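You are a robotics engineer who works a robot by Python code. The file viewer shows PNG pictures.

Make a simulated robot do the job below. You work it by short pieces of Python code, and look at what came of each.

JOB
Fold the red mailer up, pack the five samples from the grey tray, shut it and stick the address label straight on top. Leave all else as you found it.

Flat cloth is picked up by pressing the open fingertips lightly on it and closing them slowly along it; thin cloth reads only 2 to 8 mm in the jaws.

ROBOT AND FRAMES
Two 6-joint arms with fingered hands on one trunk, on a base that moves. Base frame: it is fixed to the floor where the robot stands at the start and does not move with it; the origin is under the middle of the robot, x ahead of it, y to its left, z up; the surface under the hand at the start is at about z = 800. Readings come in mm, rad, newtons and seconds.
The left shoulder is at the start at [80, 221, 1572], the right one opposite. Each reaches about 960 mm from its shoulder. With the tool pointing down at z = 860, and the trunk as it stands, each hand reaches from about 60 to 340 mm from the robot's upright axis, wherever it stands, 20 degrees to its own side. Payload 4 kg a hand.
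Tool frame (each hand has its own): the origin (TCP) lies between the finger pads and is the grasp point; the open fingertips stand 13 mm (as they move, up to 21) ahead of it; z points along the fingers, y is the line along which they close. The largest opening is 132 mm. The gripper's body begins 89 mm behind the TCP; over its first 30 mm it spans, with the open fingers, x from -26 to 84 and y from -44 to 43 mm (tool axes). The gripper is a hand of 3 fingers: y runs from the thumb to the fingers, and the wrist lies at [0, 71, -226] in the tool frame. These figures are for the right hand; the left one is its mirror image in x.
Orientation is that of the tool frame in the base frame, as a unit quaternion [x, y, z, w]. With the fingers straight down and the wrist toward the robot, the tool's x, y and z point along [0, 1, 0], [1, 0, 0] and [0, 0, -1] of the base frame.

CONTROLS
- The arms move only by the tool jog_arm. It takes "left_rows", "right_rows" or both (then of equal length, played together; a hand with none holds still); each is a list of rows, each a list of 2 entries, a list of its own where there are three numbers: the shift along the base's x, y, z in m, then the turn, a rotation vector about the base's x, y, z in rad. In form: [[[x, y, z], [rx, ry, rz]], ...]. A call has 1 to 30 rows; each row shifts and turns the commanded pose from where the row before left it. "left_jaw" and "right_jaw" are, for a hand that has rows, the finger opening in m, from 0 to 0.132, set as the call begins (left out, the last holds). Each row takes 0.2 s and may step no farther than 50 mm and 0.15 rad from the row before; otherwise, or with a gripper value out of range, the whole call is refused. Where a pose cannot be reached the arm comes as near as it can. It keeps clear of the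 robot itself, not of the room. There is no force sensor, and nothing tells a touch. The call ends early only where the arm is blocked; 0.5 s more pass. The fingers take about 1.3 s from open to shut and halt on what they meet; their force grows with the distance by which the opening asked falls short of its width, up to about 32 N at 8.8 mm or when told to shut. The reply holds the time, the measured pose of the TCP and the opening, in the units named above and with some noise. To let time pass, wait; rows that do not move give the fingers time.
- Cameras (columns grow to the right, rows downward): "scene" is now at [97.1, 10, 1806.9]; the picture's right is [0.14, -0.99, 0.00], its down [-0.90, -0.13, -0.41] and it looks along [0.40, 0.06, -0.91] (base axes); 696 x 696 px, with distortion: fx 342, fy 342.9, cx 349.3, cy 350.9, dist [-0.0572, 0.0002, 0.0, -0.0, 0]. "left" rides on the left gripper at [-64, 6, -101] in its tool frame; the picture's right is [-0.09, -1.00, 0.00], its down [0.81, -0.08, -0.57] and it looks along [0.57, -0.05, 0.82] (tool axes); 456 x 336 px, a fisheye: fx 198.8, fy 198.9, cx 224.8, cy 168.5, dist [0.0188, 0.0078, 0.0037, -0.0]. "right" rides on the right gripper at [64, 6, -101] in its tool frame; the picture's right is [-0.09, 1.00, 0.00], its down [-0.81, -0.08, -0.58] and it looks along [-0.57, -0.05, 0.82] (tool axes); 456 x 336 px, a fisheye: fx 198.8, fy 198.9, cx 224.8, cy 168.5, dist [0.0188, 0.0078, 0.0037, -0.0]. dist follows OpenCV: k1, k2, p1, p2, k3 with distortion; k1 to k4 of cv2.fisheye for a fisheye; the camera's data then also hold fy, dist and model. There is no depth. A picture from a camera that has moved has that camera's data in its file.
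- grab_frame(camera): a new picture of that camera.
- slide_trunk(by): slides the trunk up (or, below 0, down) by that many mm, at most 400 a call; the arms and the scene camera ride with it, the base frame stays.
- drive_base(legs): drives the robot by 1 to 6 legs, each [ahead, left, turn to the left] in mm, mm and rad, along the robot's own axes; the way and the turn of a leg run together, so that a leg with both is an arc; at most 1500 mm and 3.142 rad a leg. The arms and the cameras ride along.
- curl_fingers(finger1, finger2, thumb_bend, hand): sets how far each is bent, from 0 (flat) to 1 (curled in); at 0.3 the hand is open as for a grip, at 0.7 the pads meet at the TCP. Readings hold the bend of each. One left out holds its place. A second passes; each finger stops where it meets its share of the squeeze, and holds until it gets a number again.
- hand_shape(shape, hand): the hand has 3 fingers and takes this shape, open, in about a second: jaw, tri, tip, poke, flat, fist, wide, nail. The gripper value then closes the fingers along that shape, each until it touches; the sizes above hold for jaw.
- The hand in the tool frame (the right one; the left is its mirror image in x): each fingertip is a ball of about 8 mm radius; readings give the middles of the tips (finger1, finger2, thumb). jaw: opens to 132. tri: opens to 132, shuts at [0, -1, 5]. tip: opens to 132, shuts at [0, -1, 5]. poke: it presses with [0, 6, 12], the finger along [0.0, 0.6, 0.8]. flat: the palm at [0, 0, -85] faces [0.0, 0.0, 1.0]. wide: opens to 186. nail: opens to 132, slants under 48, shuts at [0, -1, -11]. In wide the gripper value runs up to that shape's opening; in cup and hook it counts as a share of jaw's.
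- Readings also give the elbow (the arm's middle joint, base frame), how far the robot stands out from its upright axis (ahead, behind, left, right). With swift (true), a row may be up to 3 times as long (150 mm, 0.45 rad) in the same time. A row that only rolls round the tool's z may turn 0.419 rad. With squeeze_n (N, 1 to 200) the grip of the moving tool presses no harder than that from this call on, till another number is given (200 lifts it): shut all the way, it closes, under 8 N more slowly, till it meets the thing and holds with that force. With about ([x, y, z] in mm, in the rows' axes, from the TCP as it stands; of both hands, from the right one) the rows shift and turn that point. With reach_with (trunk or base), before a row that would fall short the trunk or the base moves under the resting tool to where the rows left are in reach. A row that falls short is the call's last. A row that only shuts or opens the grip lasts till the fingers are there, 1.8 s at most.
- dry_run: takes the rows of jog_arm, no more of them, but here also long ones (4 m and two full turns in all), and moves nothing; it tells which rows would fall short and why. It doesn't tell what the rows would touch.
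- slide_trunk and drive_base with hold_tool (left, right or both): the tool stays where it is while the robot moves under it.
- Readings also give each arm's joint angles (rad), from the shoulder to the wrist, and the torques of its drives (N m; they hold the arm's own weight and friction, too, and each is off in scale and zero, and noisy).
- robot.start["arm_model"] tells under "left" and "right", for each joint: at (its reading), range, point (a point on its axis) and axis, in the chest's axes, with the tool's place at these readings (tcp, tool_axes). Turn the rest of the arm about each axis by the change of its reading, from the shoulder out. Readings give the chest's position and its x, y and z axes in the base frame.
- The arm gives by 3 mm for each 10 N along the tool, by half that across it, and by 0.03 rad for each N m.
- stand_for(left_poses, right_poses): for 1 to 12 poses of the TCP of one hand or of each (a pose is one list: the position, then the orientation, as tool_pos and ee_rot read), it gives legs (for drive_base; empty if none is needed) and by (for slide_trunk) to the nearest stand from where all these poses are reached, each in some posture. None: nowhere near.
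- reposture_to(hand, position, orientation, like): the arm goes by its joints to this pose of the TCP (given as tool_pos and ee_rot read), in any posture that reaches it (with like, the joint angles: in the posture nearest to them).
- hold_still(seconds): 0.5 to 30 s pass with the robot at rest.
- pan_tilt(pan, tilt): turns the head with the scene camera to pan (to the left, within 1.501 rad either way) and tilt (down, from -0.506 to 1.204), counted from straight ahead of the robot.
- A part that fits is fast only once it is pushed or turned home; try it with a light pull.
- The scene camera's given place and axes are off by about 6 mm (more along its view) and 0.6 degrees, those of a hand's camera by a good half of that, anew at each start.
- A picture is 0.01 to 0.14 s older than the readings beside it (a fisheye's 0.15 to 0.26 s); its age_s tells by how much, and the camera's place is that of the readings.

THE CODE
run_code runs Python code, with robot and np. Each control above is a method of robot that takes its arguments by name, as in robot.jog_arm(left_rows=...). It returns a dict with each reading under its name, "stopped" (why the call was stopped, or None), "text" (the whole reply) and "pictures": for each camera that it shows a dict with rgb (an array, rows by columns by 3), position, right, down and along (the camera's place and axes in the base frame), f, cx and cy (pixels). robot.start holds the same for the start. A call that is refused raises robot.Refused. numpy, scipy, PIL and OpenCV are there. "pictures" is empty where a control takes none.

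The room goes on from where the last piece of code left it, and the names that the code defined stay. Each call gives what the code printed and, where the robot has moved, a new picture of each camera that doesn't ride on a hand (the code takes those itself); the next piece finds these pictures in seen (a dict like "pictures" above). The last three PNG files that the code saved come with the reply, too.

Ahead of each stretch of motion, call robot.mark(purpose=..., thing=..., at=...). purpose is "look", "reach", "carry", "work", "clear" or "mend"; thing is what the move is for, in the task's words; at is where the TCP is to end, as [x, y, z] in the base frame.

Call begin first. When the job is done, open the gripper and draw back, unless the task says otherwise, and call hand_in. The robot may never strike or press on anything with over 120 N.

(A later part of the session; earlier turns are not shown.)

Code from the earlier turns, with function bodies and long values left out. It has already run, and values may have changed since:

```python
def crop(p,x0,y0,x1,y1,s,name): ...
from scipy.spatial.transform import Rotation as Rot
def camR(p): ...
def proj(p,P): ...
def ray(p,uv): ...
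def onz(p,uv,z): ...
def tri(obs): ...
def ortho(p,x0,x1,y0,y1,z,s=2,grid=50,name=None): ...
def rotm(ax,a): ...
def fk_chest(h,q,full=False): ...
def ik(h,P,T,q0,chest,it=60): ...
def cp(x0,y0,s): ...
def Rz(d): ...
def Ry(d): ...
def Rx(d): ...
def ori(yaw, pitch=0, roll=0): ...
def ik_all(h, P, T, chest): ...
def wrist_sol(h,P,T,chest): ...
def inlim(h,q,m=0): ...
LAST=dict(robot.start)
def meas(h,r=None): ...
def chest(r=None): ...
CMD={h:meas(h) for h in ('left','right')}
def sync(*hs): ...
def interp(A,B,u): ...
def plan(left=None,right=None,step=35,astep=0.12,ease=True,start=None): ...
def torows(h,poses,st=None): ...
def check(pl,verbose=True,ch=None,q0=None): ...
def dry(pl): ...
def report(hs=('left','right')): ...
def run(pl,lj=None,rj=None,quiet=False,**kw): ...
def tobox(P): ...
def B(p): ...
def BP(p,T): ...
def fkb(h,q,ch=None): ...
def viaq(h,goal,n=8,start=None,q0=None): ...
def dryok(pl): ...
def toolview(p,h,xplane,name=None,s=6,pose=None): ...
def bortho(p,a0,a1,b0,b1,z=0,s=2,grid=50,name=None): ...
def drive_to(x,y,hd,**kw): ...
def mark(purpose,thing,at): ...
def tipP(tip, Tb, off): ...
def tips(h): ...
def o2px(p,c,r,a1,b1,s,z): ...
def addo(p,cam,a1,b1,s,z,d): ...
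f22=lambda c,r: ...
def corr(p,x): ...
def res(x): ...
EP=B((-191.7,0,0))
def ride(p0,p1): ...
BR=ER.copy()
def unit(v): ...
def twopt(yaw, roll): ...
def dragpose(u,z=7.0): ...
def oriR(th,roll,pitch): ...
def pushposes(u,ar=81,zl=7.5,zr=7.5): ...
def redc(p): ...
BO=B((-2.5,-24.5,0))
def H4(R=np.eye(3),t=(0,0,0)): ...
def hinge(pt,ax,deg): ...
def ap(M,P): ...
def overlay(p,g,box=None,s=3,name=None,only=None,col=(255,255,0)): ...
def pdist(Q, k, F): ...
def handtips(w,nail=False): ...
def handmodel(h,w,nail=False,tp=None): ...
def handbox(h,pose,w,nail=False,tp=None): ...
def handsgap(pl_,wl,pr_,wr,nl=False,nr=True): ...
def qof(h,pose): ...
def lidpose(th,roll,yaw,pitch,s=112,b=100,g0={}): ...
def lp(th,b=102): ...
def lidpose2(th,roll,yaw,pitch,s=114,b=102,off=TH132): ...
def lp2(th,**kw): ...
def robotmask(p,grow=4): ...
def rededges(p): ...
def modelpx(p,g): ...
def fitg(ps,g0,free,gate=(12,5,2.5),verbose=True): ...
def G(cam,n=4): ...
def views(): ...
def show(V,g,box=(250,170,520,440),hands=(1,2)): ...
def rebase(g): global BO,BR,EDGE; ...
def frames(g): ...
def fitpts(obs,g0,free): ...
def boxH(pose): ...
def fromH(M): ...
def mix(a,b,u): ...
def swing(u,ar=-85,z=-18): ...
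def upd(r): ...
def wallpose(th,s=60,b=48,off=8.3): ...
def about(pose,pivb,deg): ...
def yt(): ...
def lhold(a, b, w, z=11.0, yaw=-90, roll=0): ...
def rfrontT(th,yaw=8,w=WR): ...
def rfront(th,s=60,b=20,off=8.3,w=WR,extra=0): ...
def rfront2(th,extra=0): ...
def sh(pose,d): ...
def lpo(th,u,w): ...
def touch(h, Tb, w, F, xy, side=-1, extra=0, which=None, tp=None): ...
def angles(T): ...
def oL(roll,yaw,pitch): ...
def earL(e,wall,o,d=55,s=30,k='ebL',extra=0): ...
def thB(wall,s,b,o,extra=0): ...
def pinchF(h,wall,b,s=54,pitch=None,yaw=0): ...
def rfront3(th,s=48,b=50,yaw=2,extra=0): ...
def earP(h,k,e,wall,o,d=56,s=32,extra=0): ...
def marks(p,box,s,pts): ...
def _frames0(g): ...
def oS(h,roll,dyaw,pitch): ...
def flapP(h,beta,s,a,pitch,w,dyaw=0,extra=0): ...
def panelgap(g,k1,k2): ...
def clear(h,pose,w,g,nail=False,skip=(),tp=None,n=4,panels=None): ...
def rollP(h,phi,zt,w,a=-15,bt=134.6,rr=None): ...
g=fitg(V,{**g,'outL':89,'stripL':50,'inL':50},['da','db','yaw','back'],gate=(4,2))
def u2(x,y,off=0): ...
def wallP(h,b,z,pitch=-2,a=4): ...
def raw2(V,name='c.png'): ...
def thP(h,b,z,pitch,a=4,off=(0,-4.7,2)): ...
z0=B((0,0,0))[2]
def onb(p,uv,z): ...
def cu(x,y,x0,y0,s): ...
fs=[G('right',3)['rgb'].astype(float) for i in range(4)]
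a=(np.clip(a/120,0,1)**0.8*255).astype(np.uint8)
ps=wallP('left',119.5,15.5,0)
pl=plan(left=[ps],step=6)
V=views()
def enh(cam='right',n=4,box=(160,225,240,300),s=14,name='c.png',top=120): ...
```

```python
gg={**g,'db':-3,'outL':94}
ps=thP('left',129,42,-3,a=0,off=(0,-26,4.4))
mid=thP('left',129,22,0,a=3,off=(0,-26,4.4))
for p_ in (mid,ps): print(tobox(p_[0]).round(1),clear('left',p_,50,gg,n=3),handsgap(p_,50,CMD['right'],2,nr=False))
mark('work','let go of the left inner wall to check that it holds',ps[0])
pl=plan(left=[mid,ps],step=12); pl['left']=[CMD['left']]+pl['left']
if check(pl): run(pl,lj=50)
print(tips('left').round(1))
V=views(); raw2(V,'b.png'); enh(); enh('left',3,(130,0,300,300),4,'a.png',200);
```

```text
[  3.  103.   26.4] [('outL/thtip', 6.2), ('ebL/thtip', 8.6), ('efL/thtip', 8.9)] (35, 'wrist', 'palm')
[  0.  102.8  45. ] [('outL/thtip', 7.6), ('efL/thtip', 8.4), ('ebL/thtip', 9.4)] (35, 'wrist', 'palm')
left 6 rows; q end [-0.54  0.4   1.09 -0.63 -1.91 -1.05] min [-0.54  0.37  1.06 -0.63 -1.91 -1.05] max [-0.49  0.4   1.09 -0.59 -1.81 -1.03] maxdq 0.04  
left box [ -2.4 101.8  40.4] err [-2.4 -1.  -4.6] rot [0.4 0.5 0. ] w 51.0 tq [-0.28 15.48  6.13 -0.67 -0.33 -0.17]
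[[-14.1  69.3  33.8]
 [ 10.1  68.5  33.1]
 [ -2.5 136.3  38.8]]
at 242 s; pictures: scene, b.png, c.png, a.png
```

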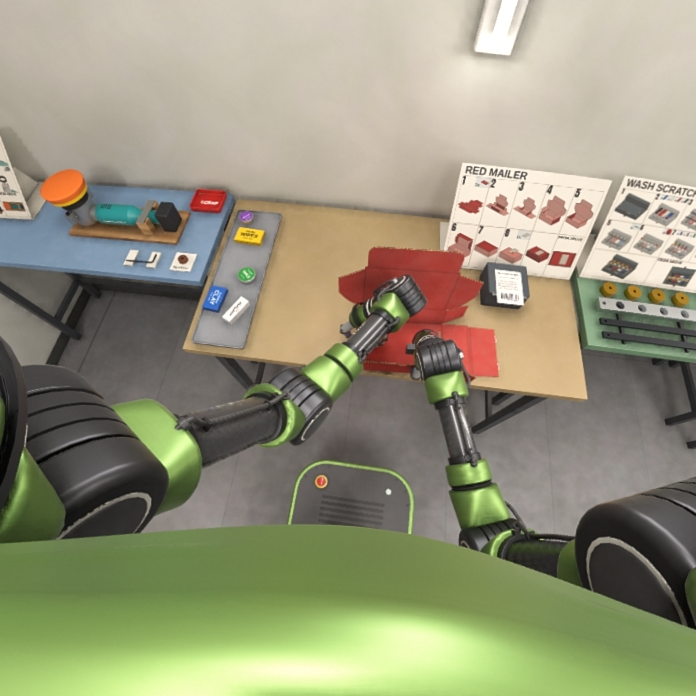

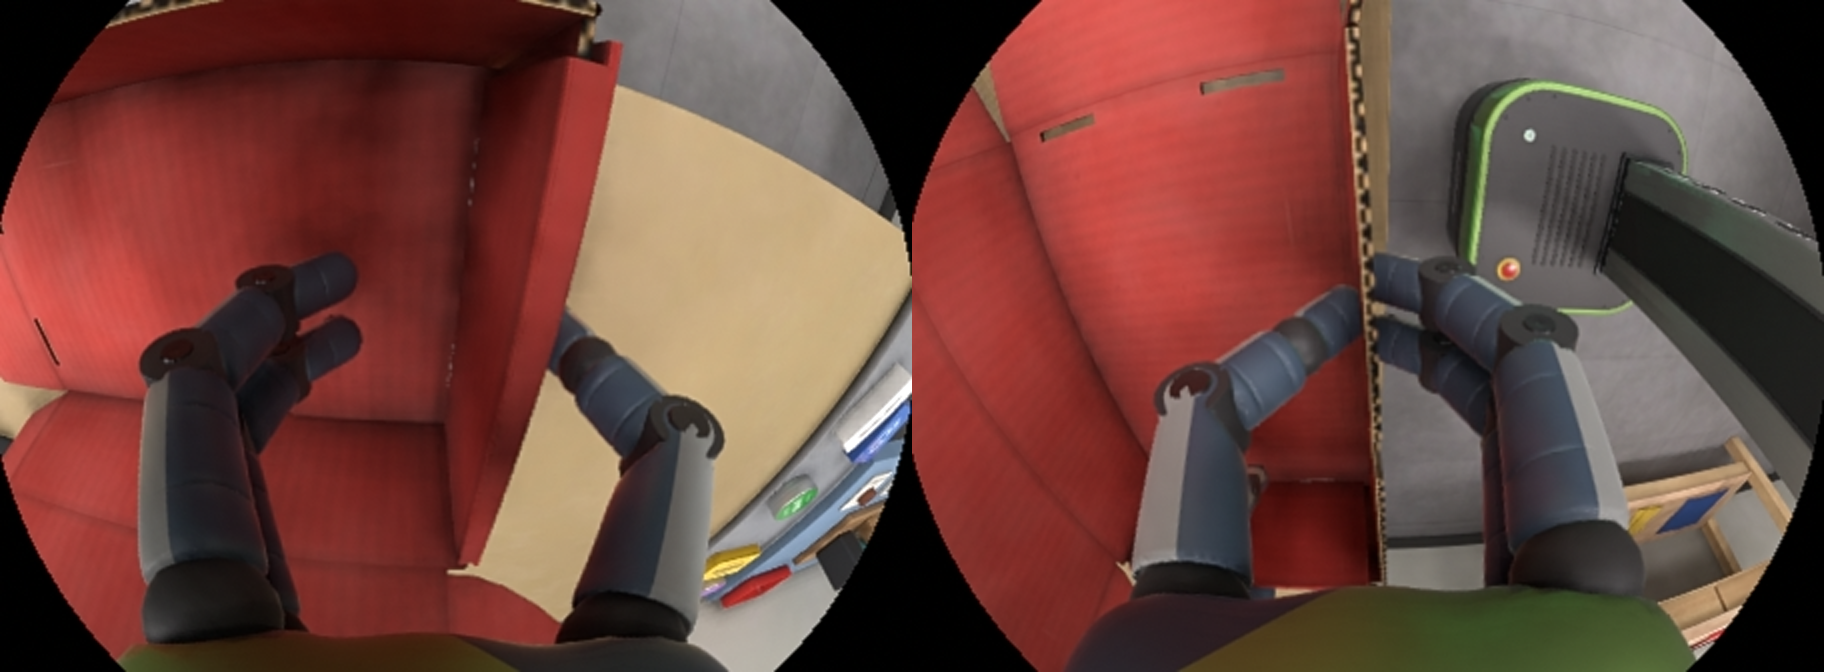

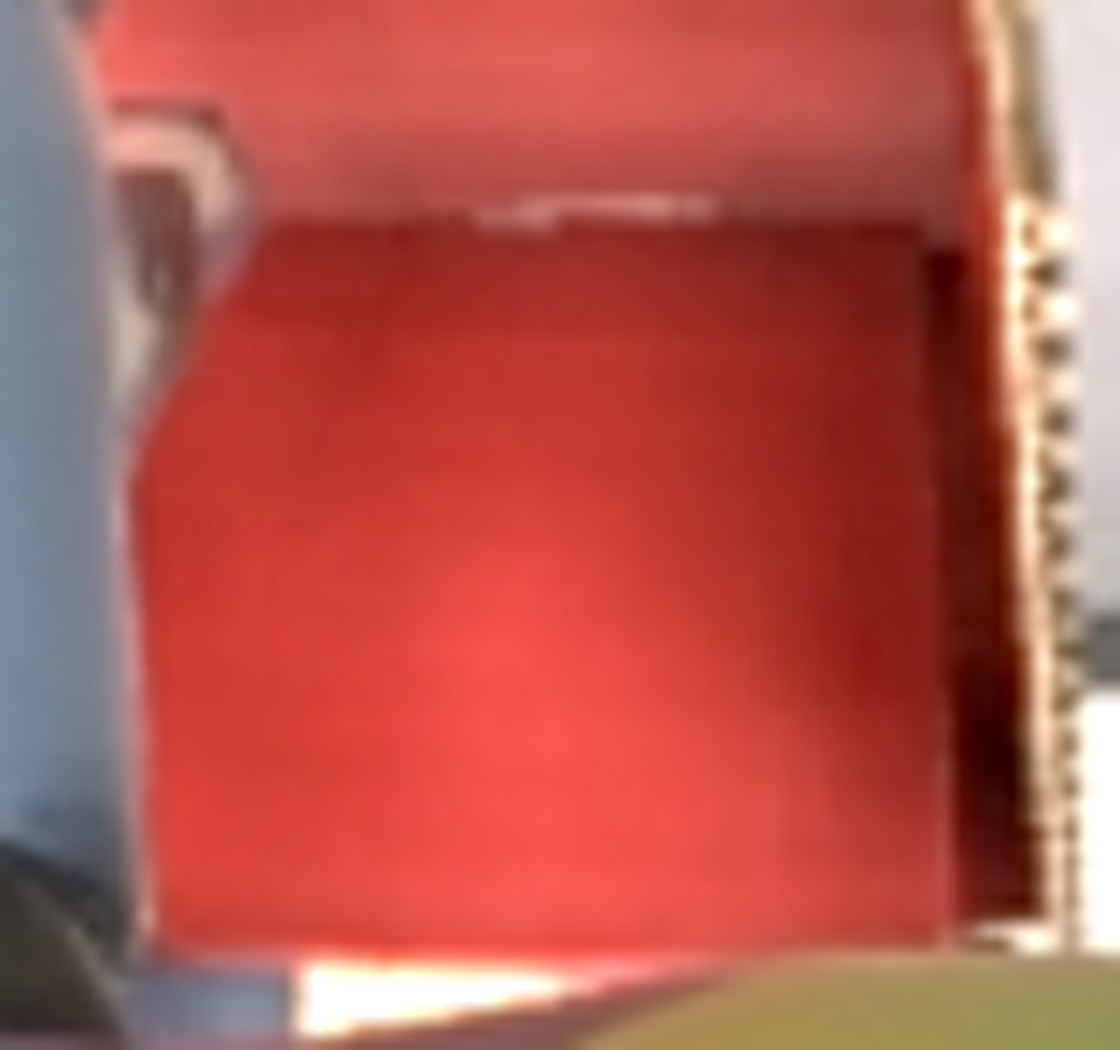

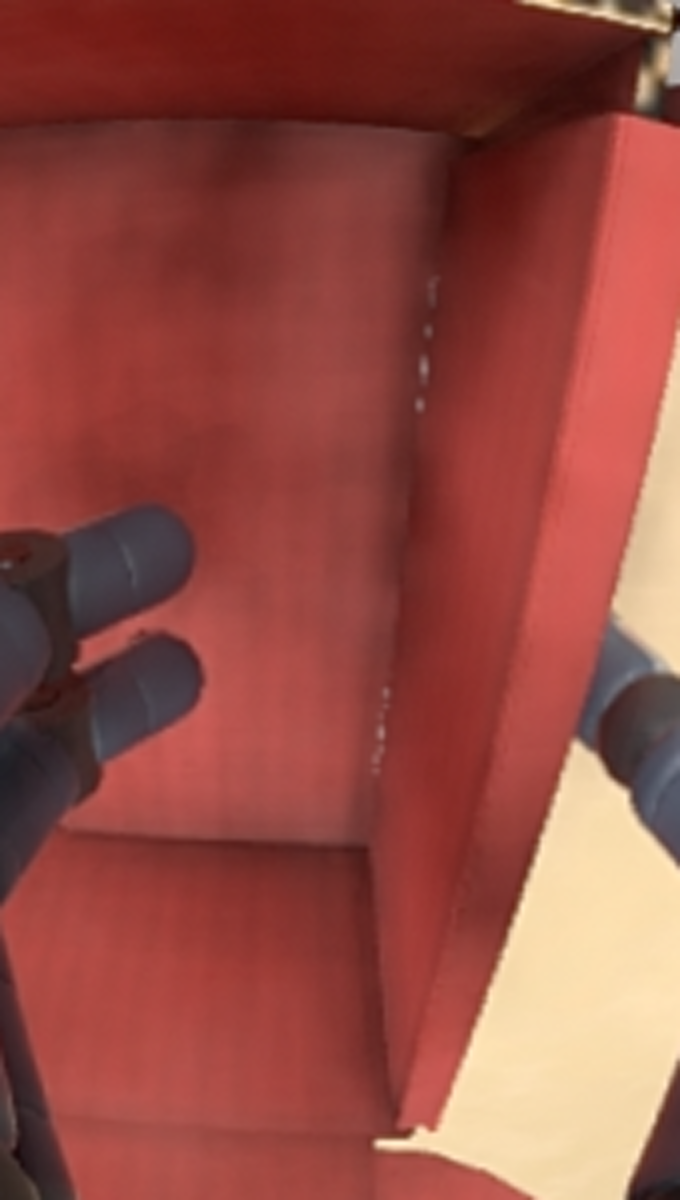

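```python
for nm,(x,y),z in [('tabF0',(434,278),3),('tabF1',(420,408),3),('tabB0',(386,690),3),('tabB1',(376,772),3),('backfoot',(369,848),3),('frontcorner',(470,138),3),
                   ('top in F',(615,115),78),('top in B',(398,1127),78),('top out B',(437,1130),78),('top in mid',(520,600),78),('top out mid',(620,600),78),('dustcrease',(377,1143),78)]:
    print(nm,onb(V[1],cu(x,y,130,0,4),z).round(1))
print('R slot by L',[onb(V[1],u2(x,y),3).round(1) for x,y in [(37,320),(58,364)]], onb(V[1],u2(67,391),3).round(1))
print(tobox(V[1]['position']))
enh('left',4,(215,55,255,115),16,'a.png',160); enh('left',4,(265,0,325,50),16,'b.png',220);
```

```text
tabF0 [-52.6 110.9   3. ]
tabF1 [-29.2 110.9   3. ]
tabB0 [ 32.5 110.4   3. ]
tabB1 [ 56.3 110.2   3. ]
backfoot [ 82.6 110.6   3. ]
frontcorner [-76.9 114.2   3. ]
top in F [-75.6 112.6  78. ]
top in B [ 83.  112.1  78. ]
top out B [ 85.5 120.2  78. ]
top in mid [-33.2 111.6  78. ]
top out mid [-33.9 121.4  78. ]
dustcrease [ 91.6 108.7  78. ]
R slot by L [array([  26.1, -120.1,    3. ]), array([  57.1, -120.9,    3. ])] [  79.2 -127.2    3. ]
[-67.84  91.84 139.72]
at 242 s; pictures: a.png, b.png
```

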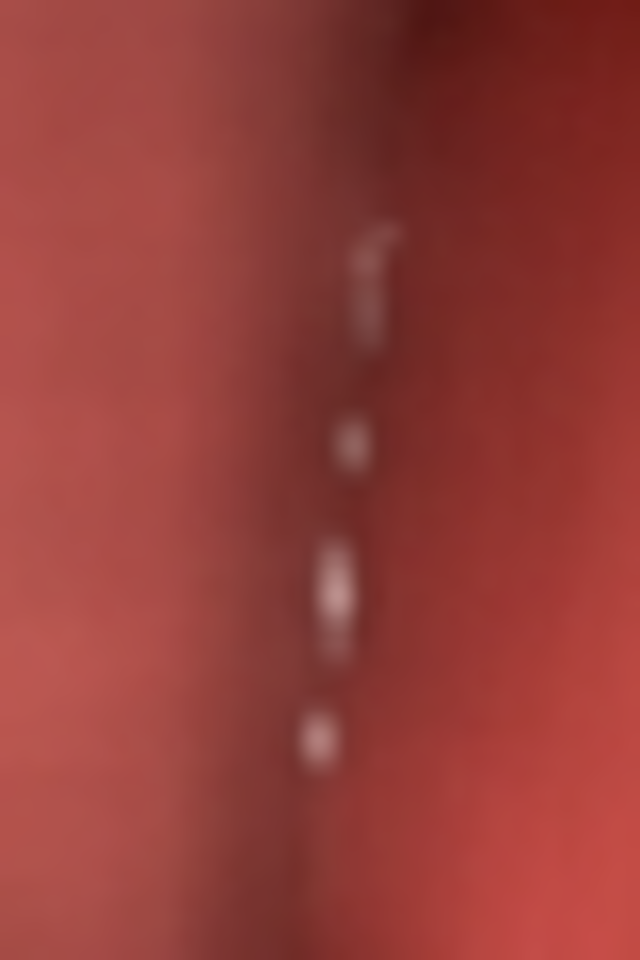

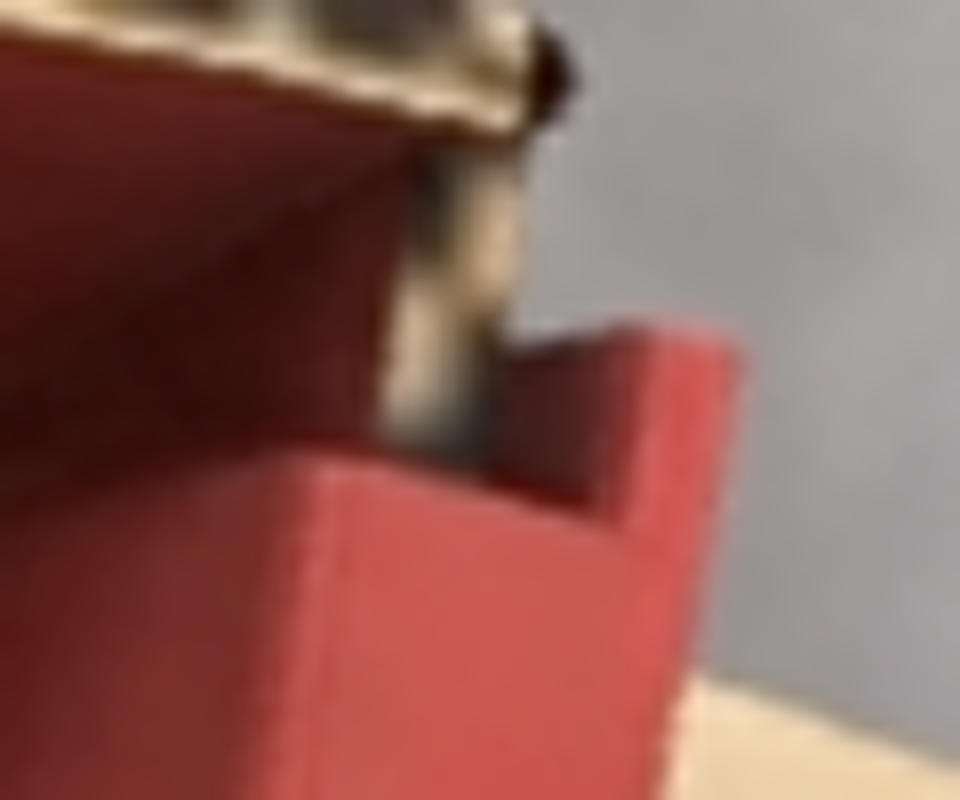

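```python
gg={**g,'db':-5,'outL':90}
up=wallP('left',118,92,0,a=2); ov=wallP('left',123,96,0,a=2); dn=wallP('left',123,77,0,a=2)
print(clear('left',up,50,gg,n=3),clear('left',ov,0,gg,n=3))
mark('work','press the top of the left wall down',dn[0])
pl=plan(left=[up],step=25)
if check(pl) and run(pl):
    pl=plan(left=[ov,ov,dn],step=[3,1,4.5],ease=False); print(len(pl['left']))
    run(pl,lj=0); print(LAST['text'][:420])
print(tips('left').round(1))
V=views(); raw2(V,'b.png'); enh();
```

```text
[('tuck/wrist', 20.4), ('inL/f2tip', 23.1), ('stripL/f2tip', 23.1)] [('stripL/f1tip', 9.9), ('inL/f1tip', 9.9), ('outL/f2tip', 10.6)]
left 4 rows; q end [-0.49  0.34  1.34 -0.64 -2.01 -1.19] min [-0.53  0.34  1.14 -0.64 -2.01 -1.19] max [-0.49  0.39  1.34 -0.64 -1.93 -1.08] maxdq 0.09  
left box [  1.1 118.2  90.1] err [-0.9  0.2 -6.4] rot [-0.1  0.4 -0.1] w 50.6 tq [-0.55 13.9   6.48 -0.68 -0.21 -0.09]
7
left box [  1.  123.2  76.4] err [-1.   0.2 -5.1] rot [-0.1  0.4 -0.1] w 11.3 tq [-0.09 12.54  6.07 -0.61 -0.21 -0.07]
clock: 245.8
left_tool_pos: [411.1, 177.2, 876.4]
left_ee_rot: [0.996, 0.085, -0.003, 0.001]
left_gripper_width: 11.3
left_shape: jaw
left_bend: [0.64, 0.64, 0.69]
left_fingertips: [[-12.0, 16.9, 5.4], [11.9, 18.2, 5.3], [0.3, -9.8, 4.2]]
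left_joint angles: [-0.49, 0.328, 0.0, 1.307, -0.632, -1.974, -1.168]
left_joint torques: [-0.09, 12.54, 0.48, 6.07, -0.61, -0.21, -0.07]
left_elbow: [104.1, 237.0, 1118.4]
right_to
[[-11.1 106.4  71.1]
 [ 12.8 105.   71.1]
 [  1.3 133.   72.2]]
at 246 s; pictures: scene, b.png, c.png
```

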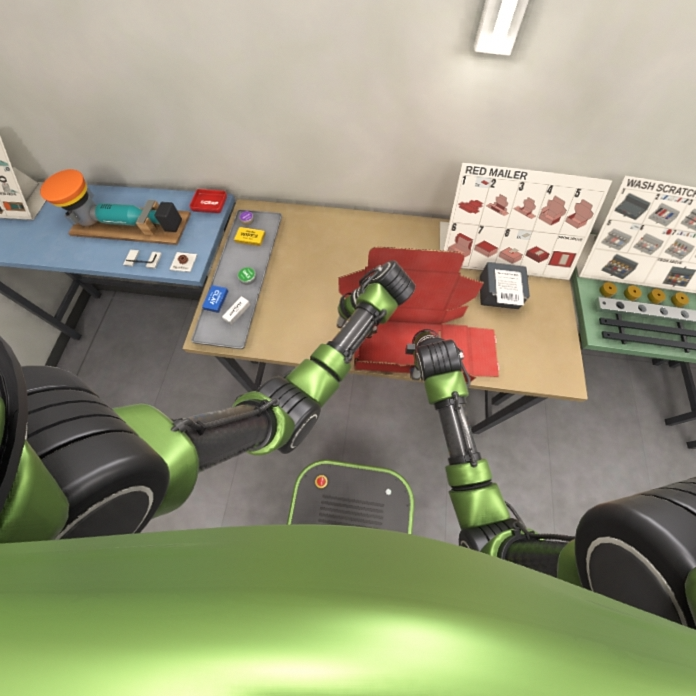

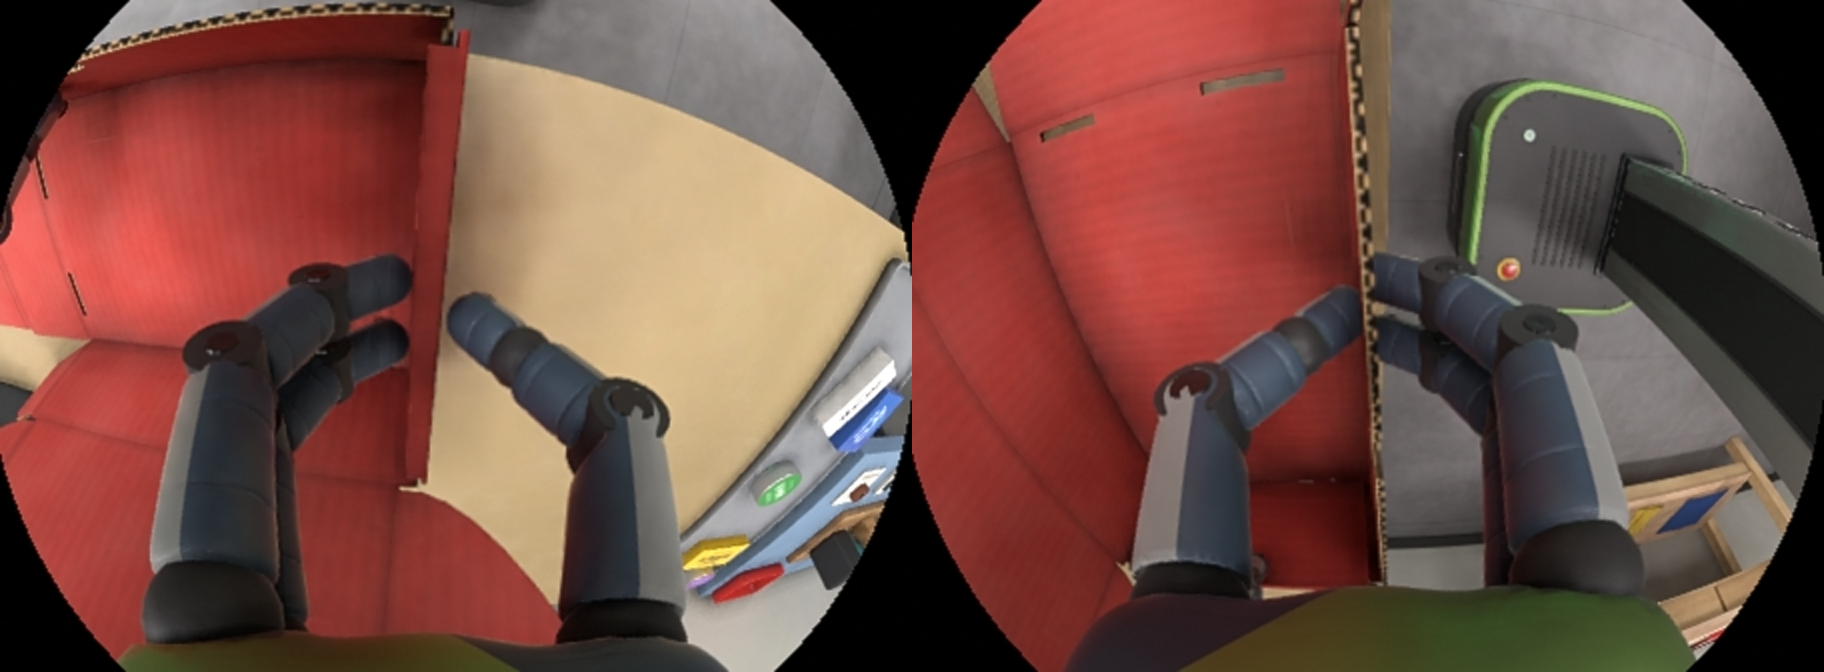

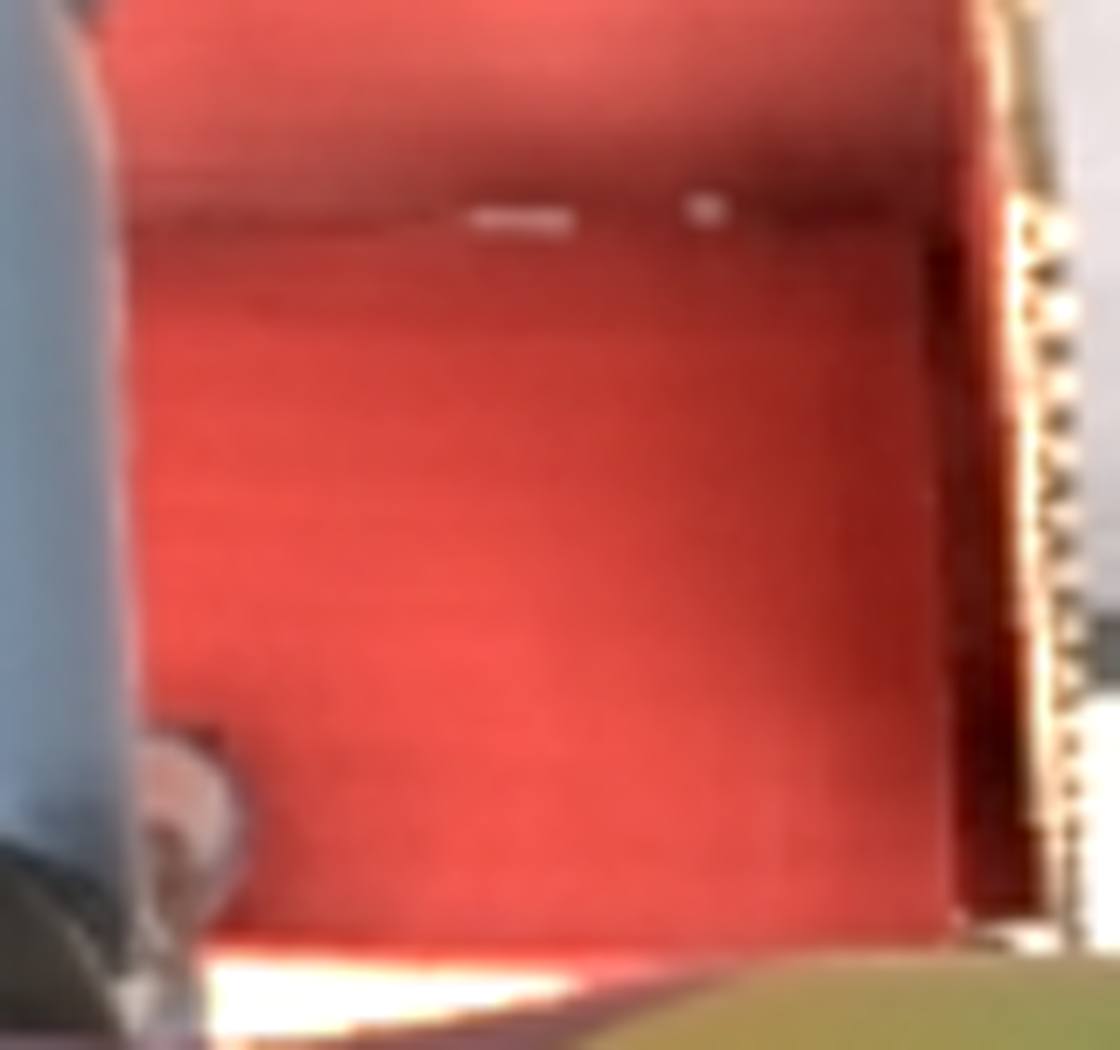

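```python
P,T=CMD['left']; CMD['left']=(P+BR@np.array([-1.5,0.3,-6.0]), Rot.from_rotvec(BR@np.radians([0.1,0.3,0])).as_matrix()@T)
report(('left',))
ov=wallP('left',122,95,2,a=2); dn=wallP('left',122.5,78,2,a=2)
mark('work','press the top of the left wall down',dn[0])
pl=plan(left=[ov],step=12); pl['left']+=[ov]
if check(pl): run(pl,lj=0); print(tips('left').round(1))
Vup=views(); raw2(Vup,'a.png')
```

```text
left box [  1.  123.2  76.4] err [ 0.5 -0.1  0.9] rot [-0.2  0.1 -0.1] w 11.3 tq [-0.09 12.54  6.07 -0.61 -0.21 -0.07]
left 5 rows; q end [-0.47  0.32  1.38 -0.62 -2.01 -1.21] min [-0.48  0.32  1.3  -0.63 -2.01 -1.21] max [-0.47  0.33  1.38 -0.62 -1.97 -1.17] maxdq 0.03  
left box [  2.6 119.7  96.3] err [ 0.6 -2.4 -3.2] rot [-0.2 -0.3 -0.3] w 8.8 tq [ 3.53 15.67  9.44 -1.92 -0.53  0.05]
[[ -8.7 104.8  91.3]
 [ 14.5 103.7  93.2]
 [  2.5 124.4  93.4]]
at 247 s; pictures: scene, a.png
```

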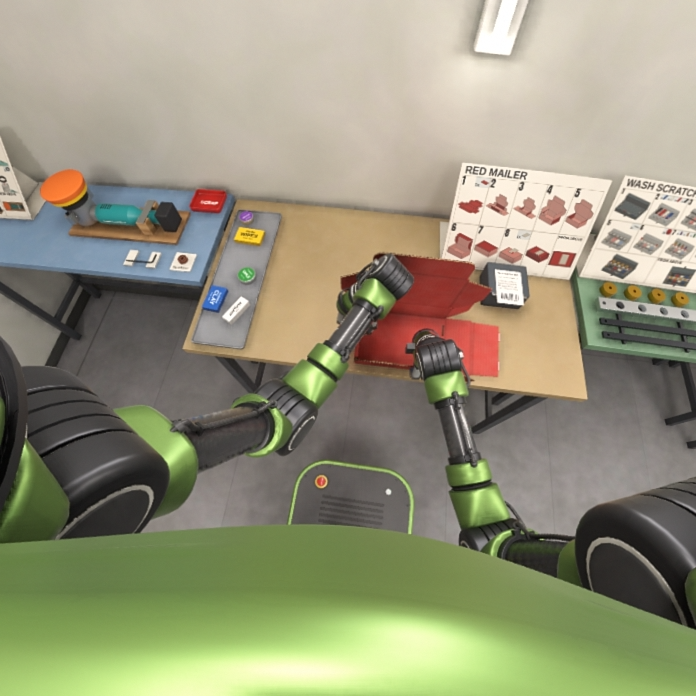

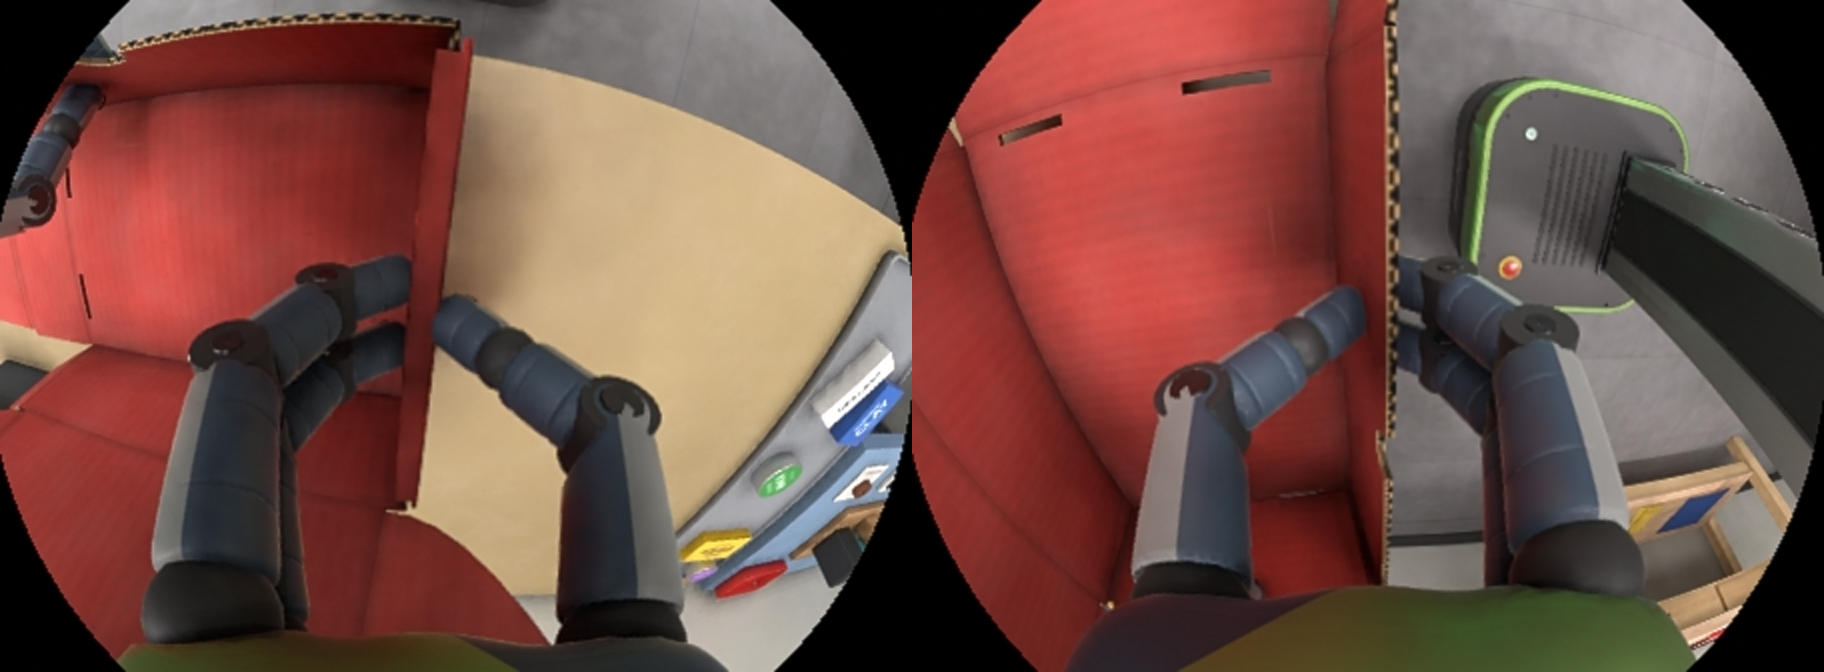

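```python
dn=wallP('left',121.5,63,-1,a=2)
pl=plan(left=[dn],step=8)
if check(pl): run(pl); print(tips('left').round(1)); report(('right',))
V=views(); raw2(V,'b.png'); enh();
g=fitg(V,{**g,'pitch':0,'dz':0},['da','db','yaw','back','lid','front']); overlay(V[0],g,(250,170,520,440),4.4,'a.png');
print(BO,np.degrees(np.arctan2(BR[1,0],BR[0,0])),EP,yt())
```

```text
left 5 rows; q end [-0.49  0.35  1.25 -0.64 -1.95 -1.14] min [-0.49  0.33  1.25 -0.64 -2.   -1.2 ] max [-0.47  0.35  1.37 -0.62 -1.95 -1.14] maxdq 0.04  
left box [  3.2 121.8  73.8] err [1.2 0.4 6.3] rot [-0.4 -0.1  0.2] w 10.7 tq [ 0.18  9.19  2.26 -0.07  0.21  0.07]
[[ -8.7 108.   69.4]
 [ 15.5 108.5  68.9]
 [  2.4 127.8  72.7]]
right box [-81.3 -45.3  51.8] err [ 0.7 -1.7  0.3] rot [-0.5 -0.3 -0.3] w 1.5 tq [ 1.05 -1.42  4.66  0.48 -1.2   0.05]
{'da': 3.2, 'db': -2.6, 'yaw': -0.5, 'back': 86.0, 'lid': 2.6, 'front': 85.8} n [336, 441, 248] of [423, 457, 282] rms 0.55
[431.24  55.61 800.  ] 9.85106316065205 [343.41  51.4  800.  ] 3.9010631606520505
at 249 s; pictures: scene, b.png, c.png, a.png
```

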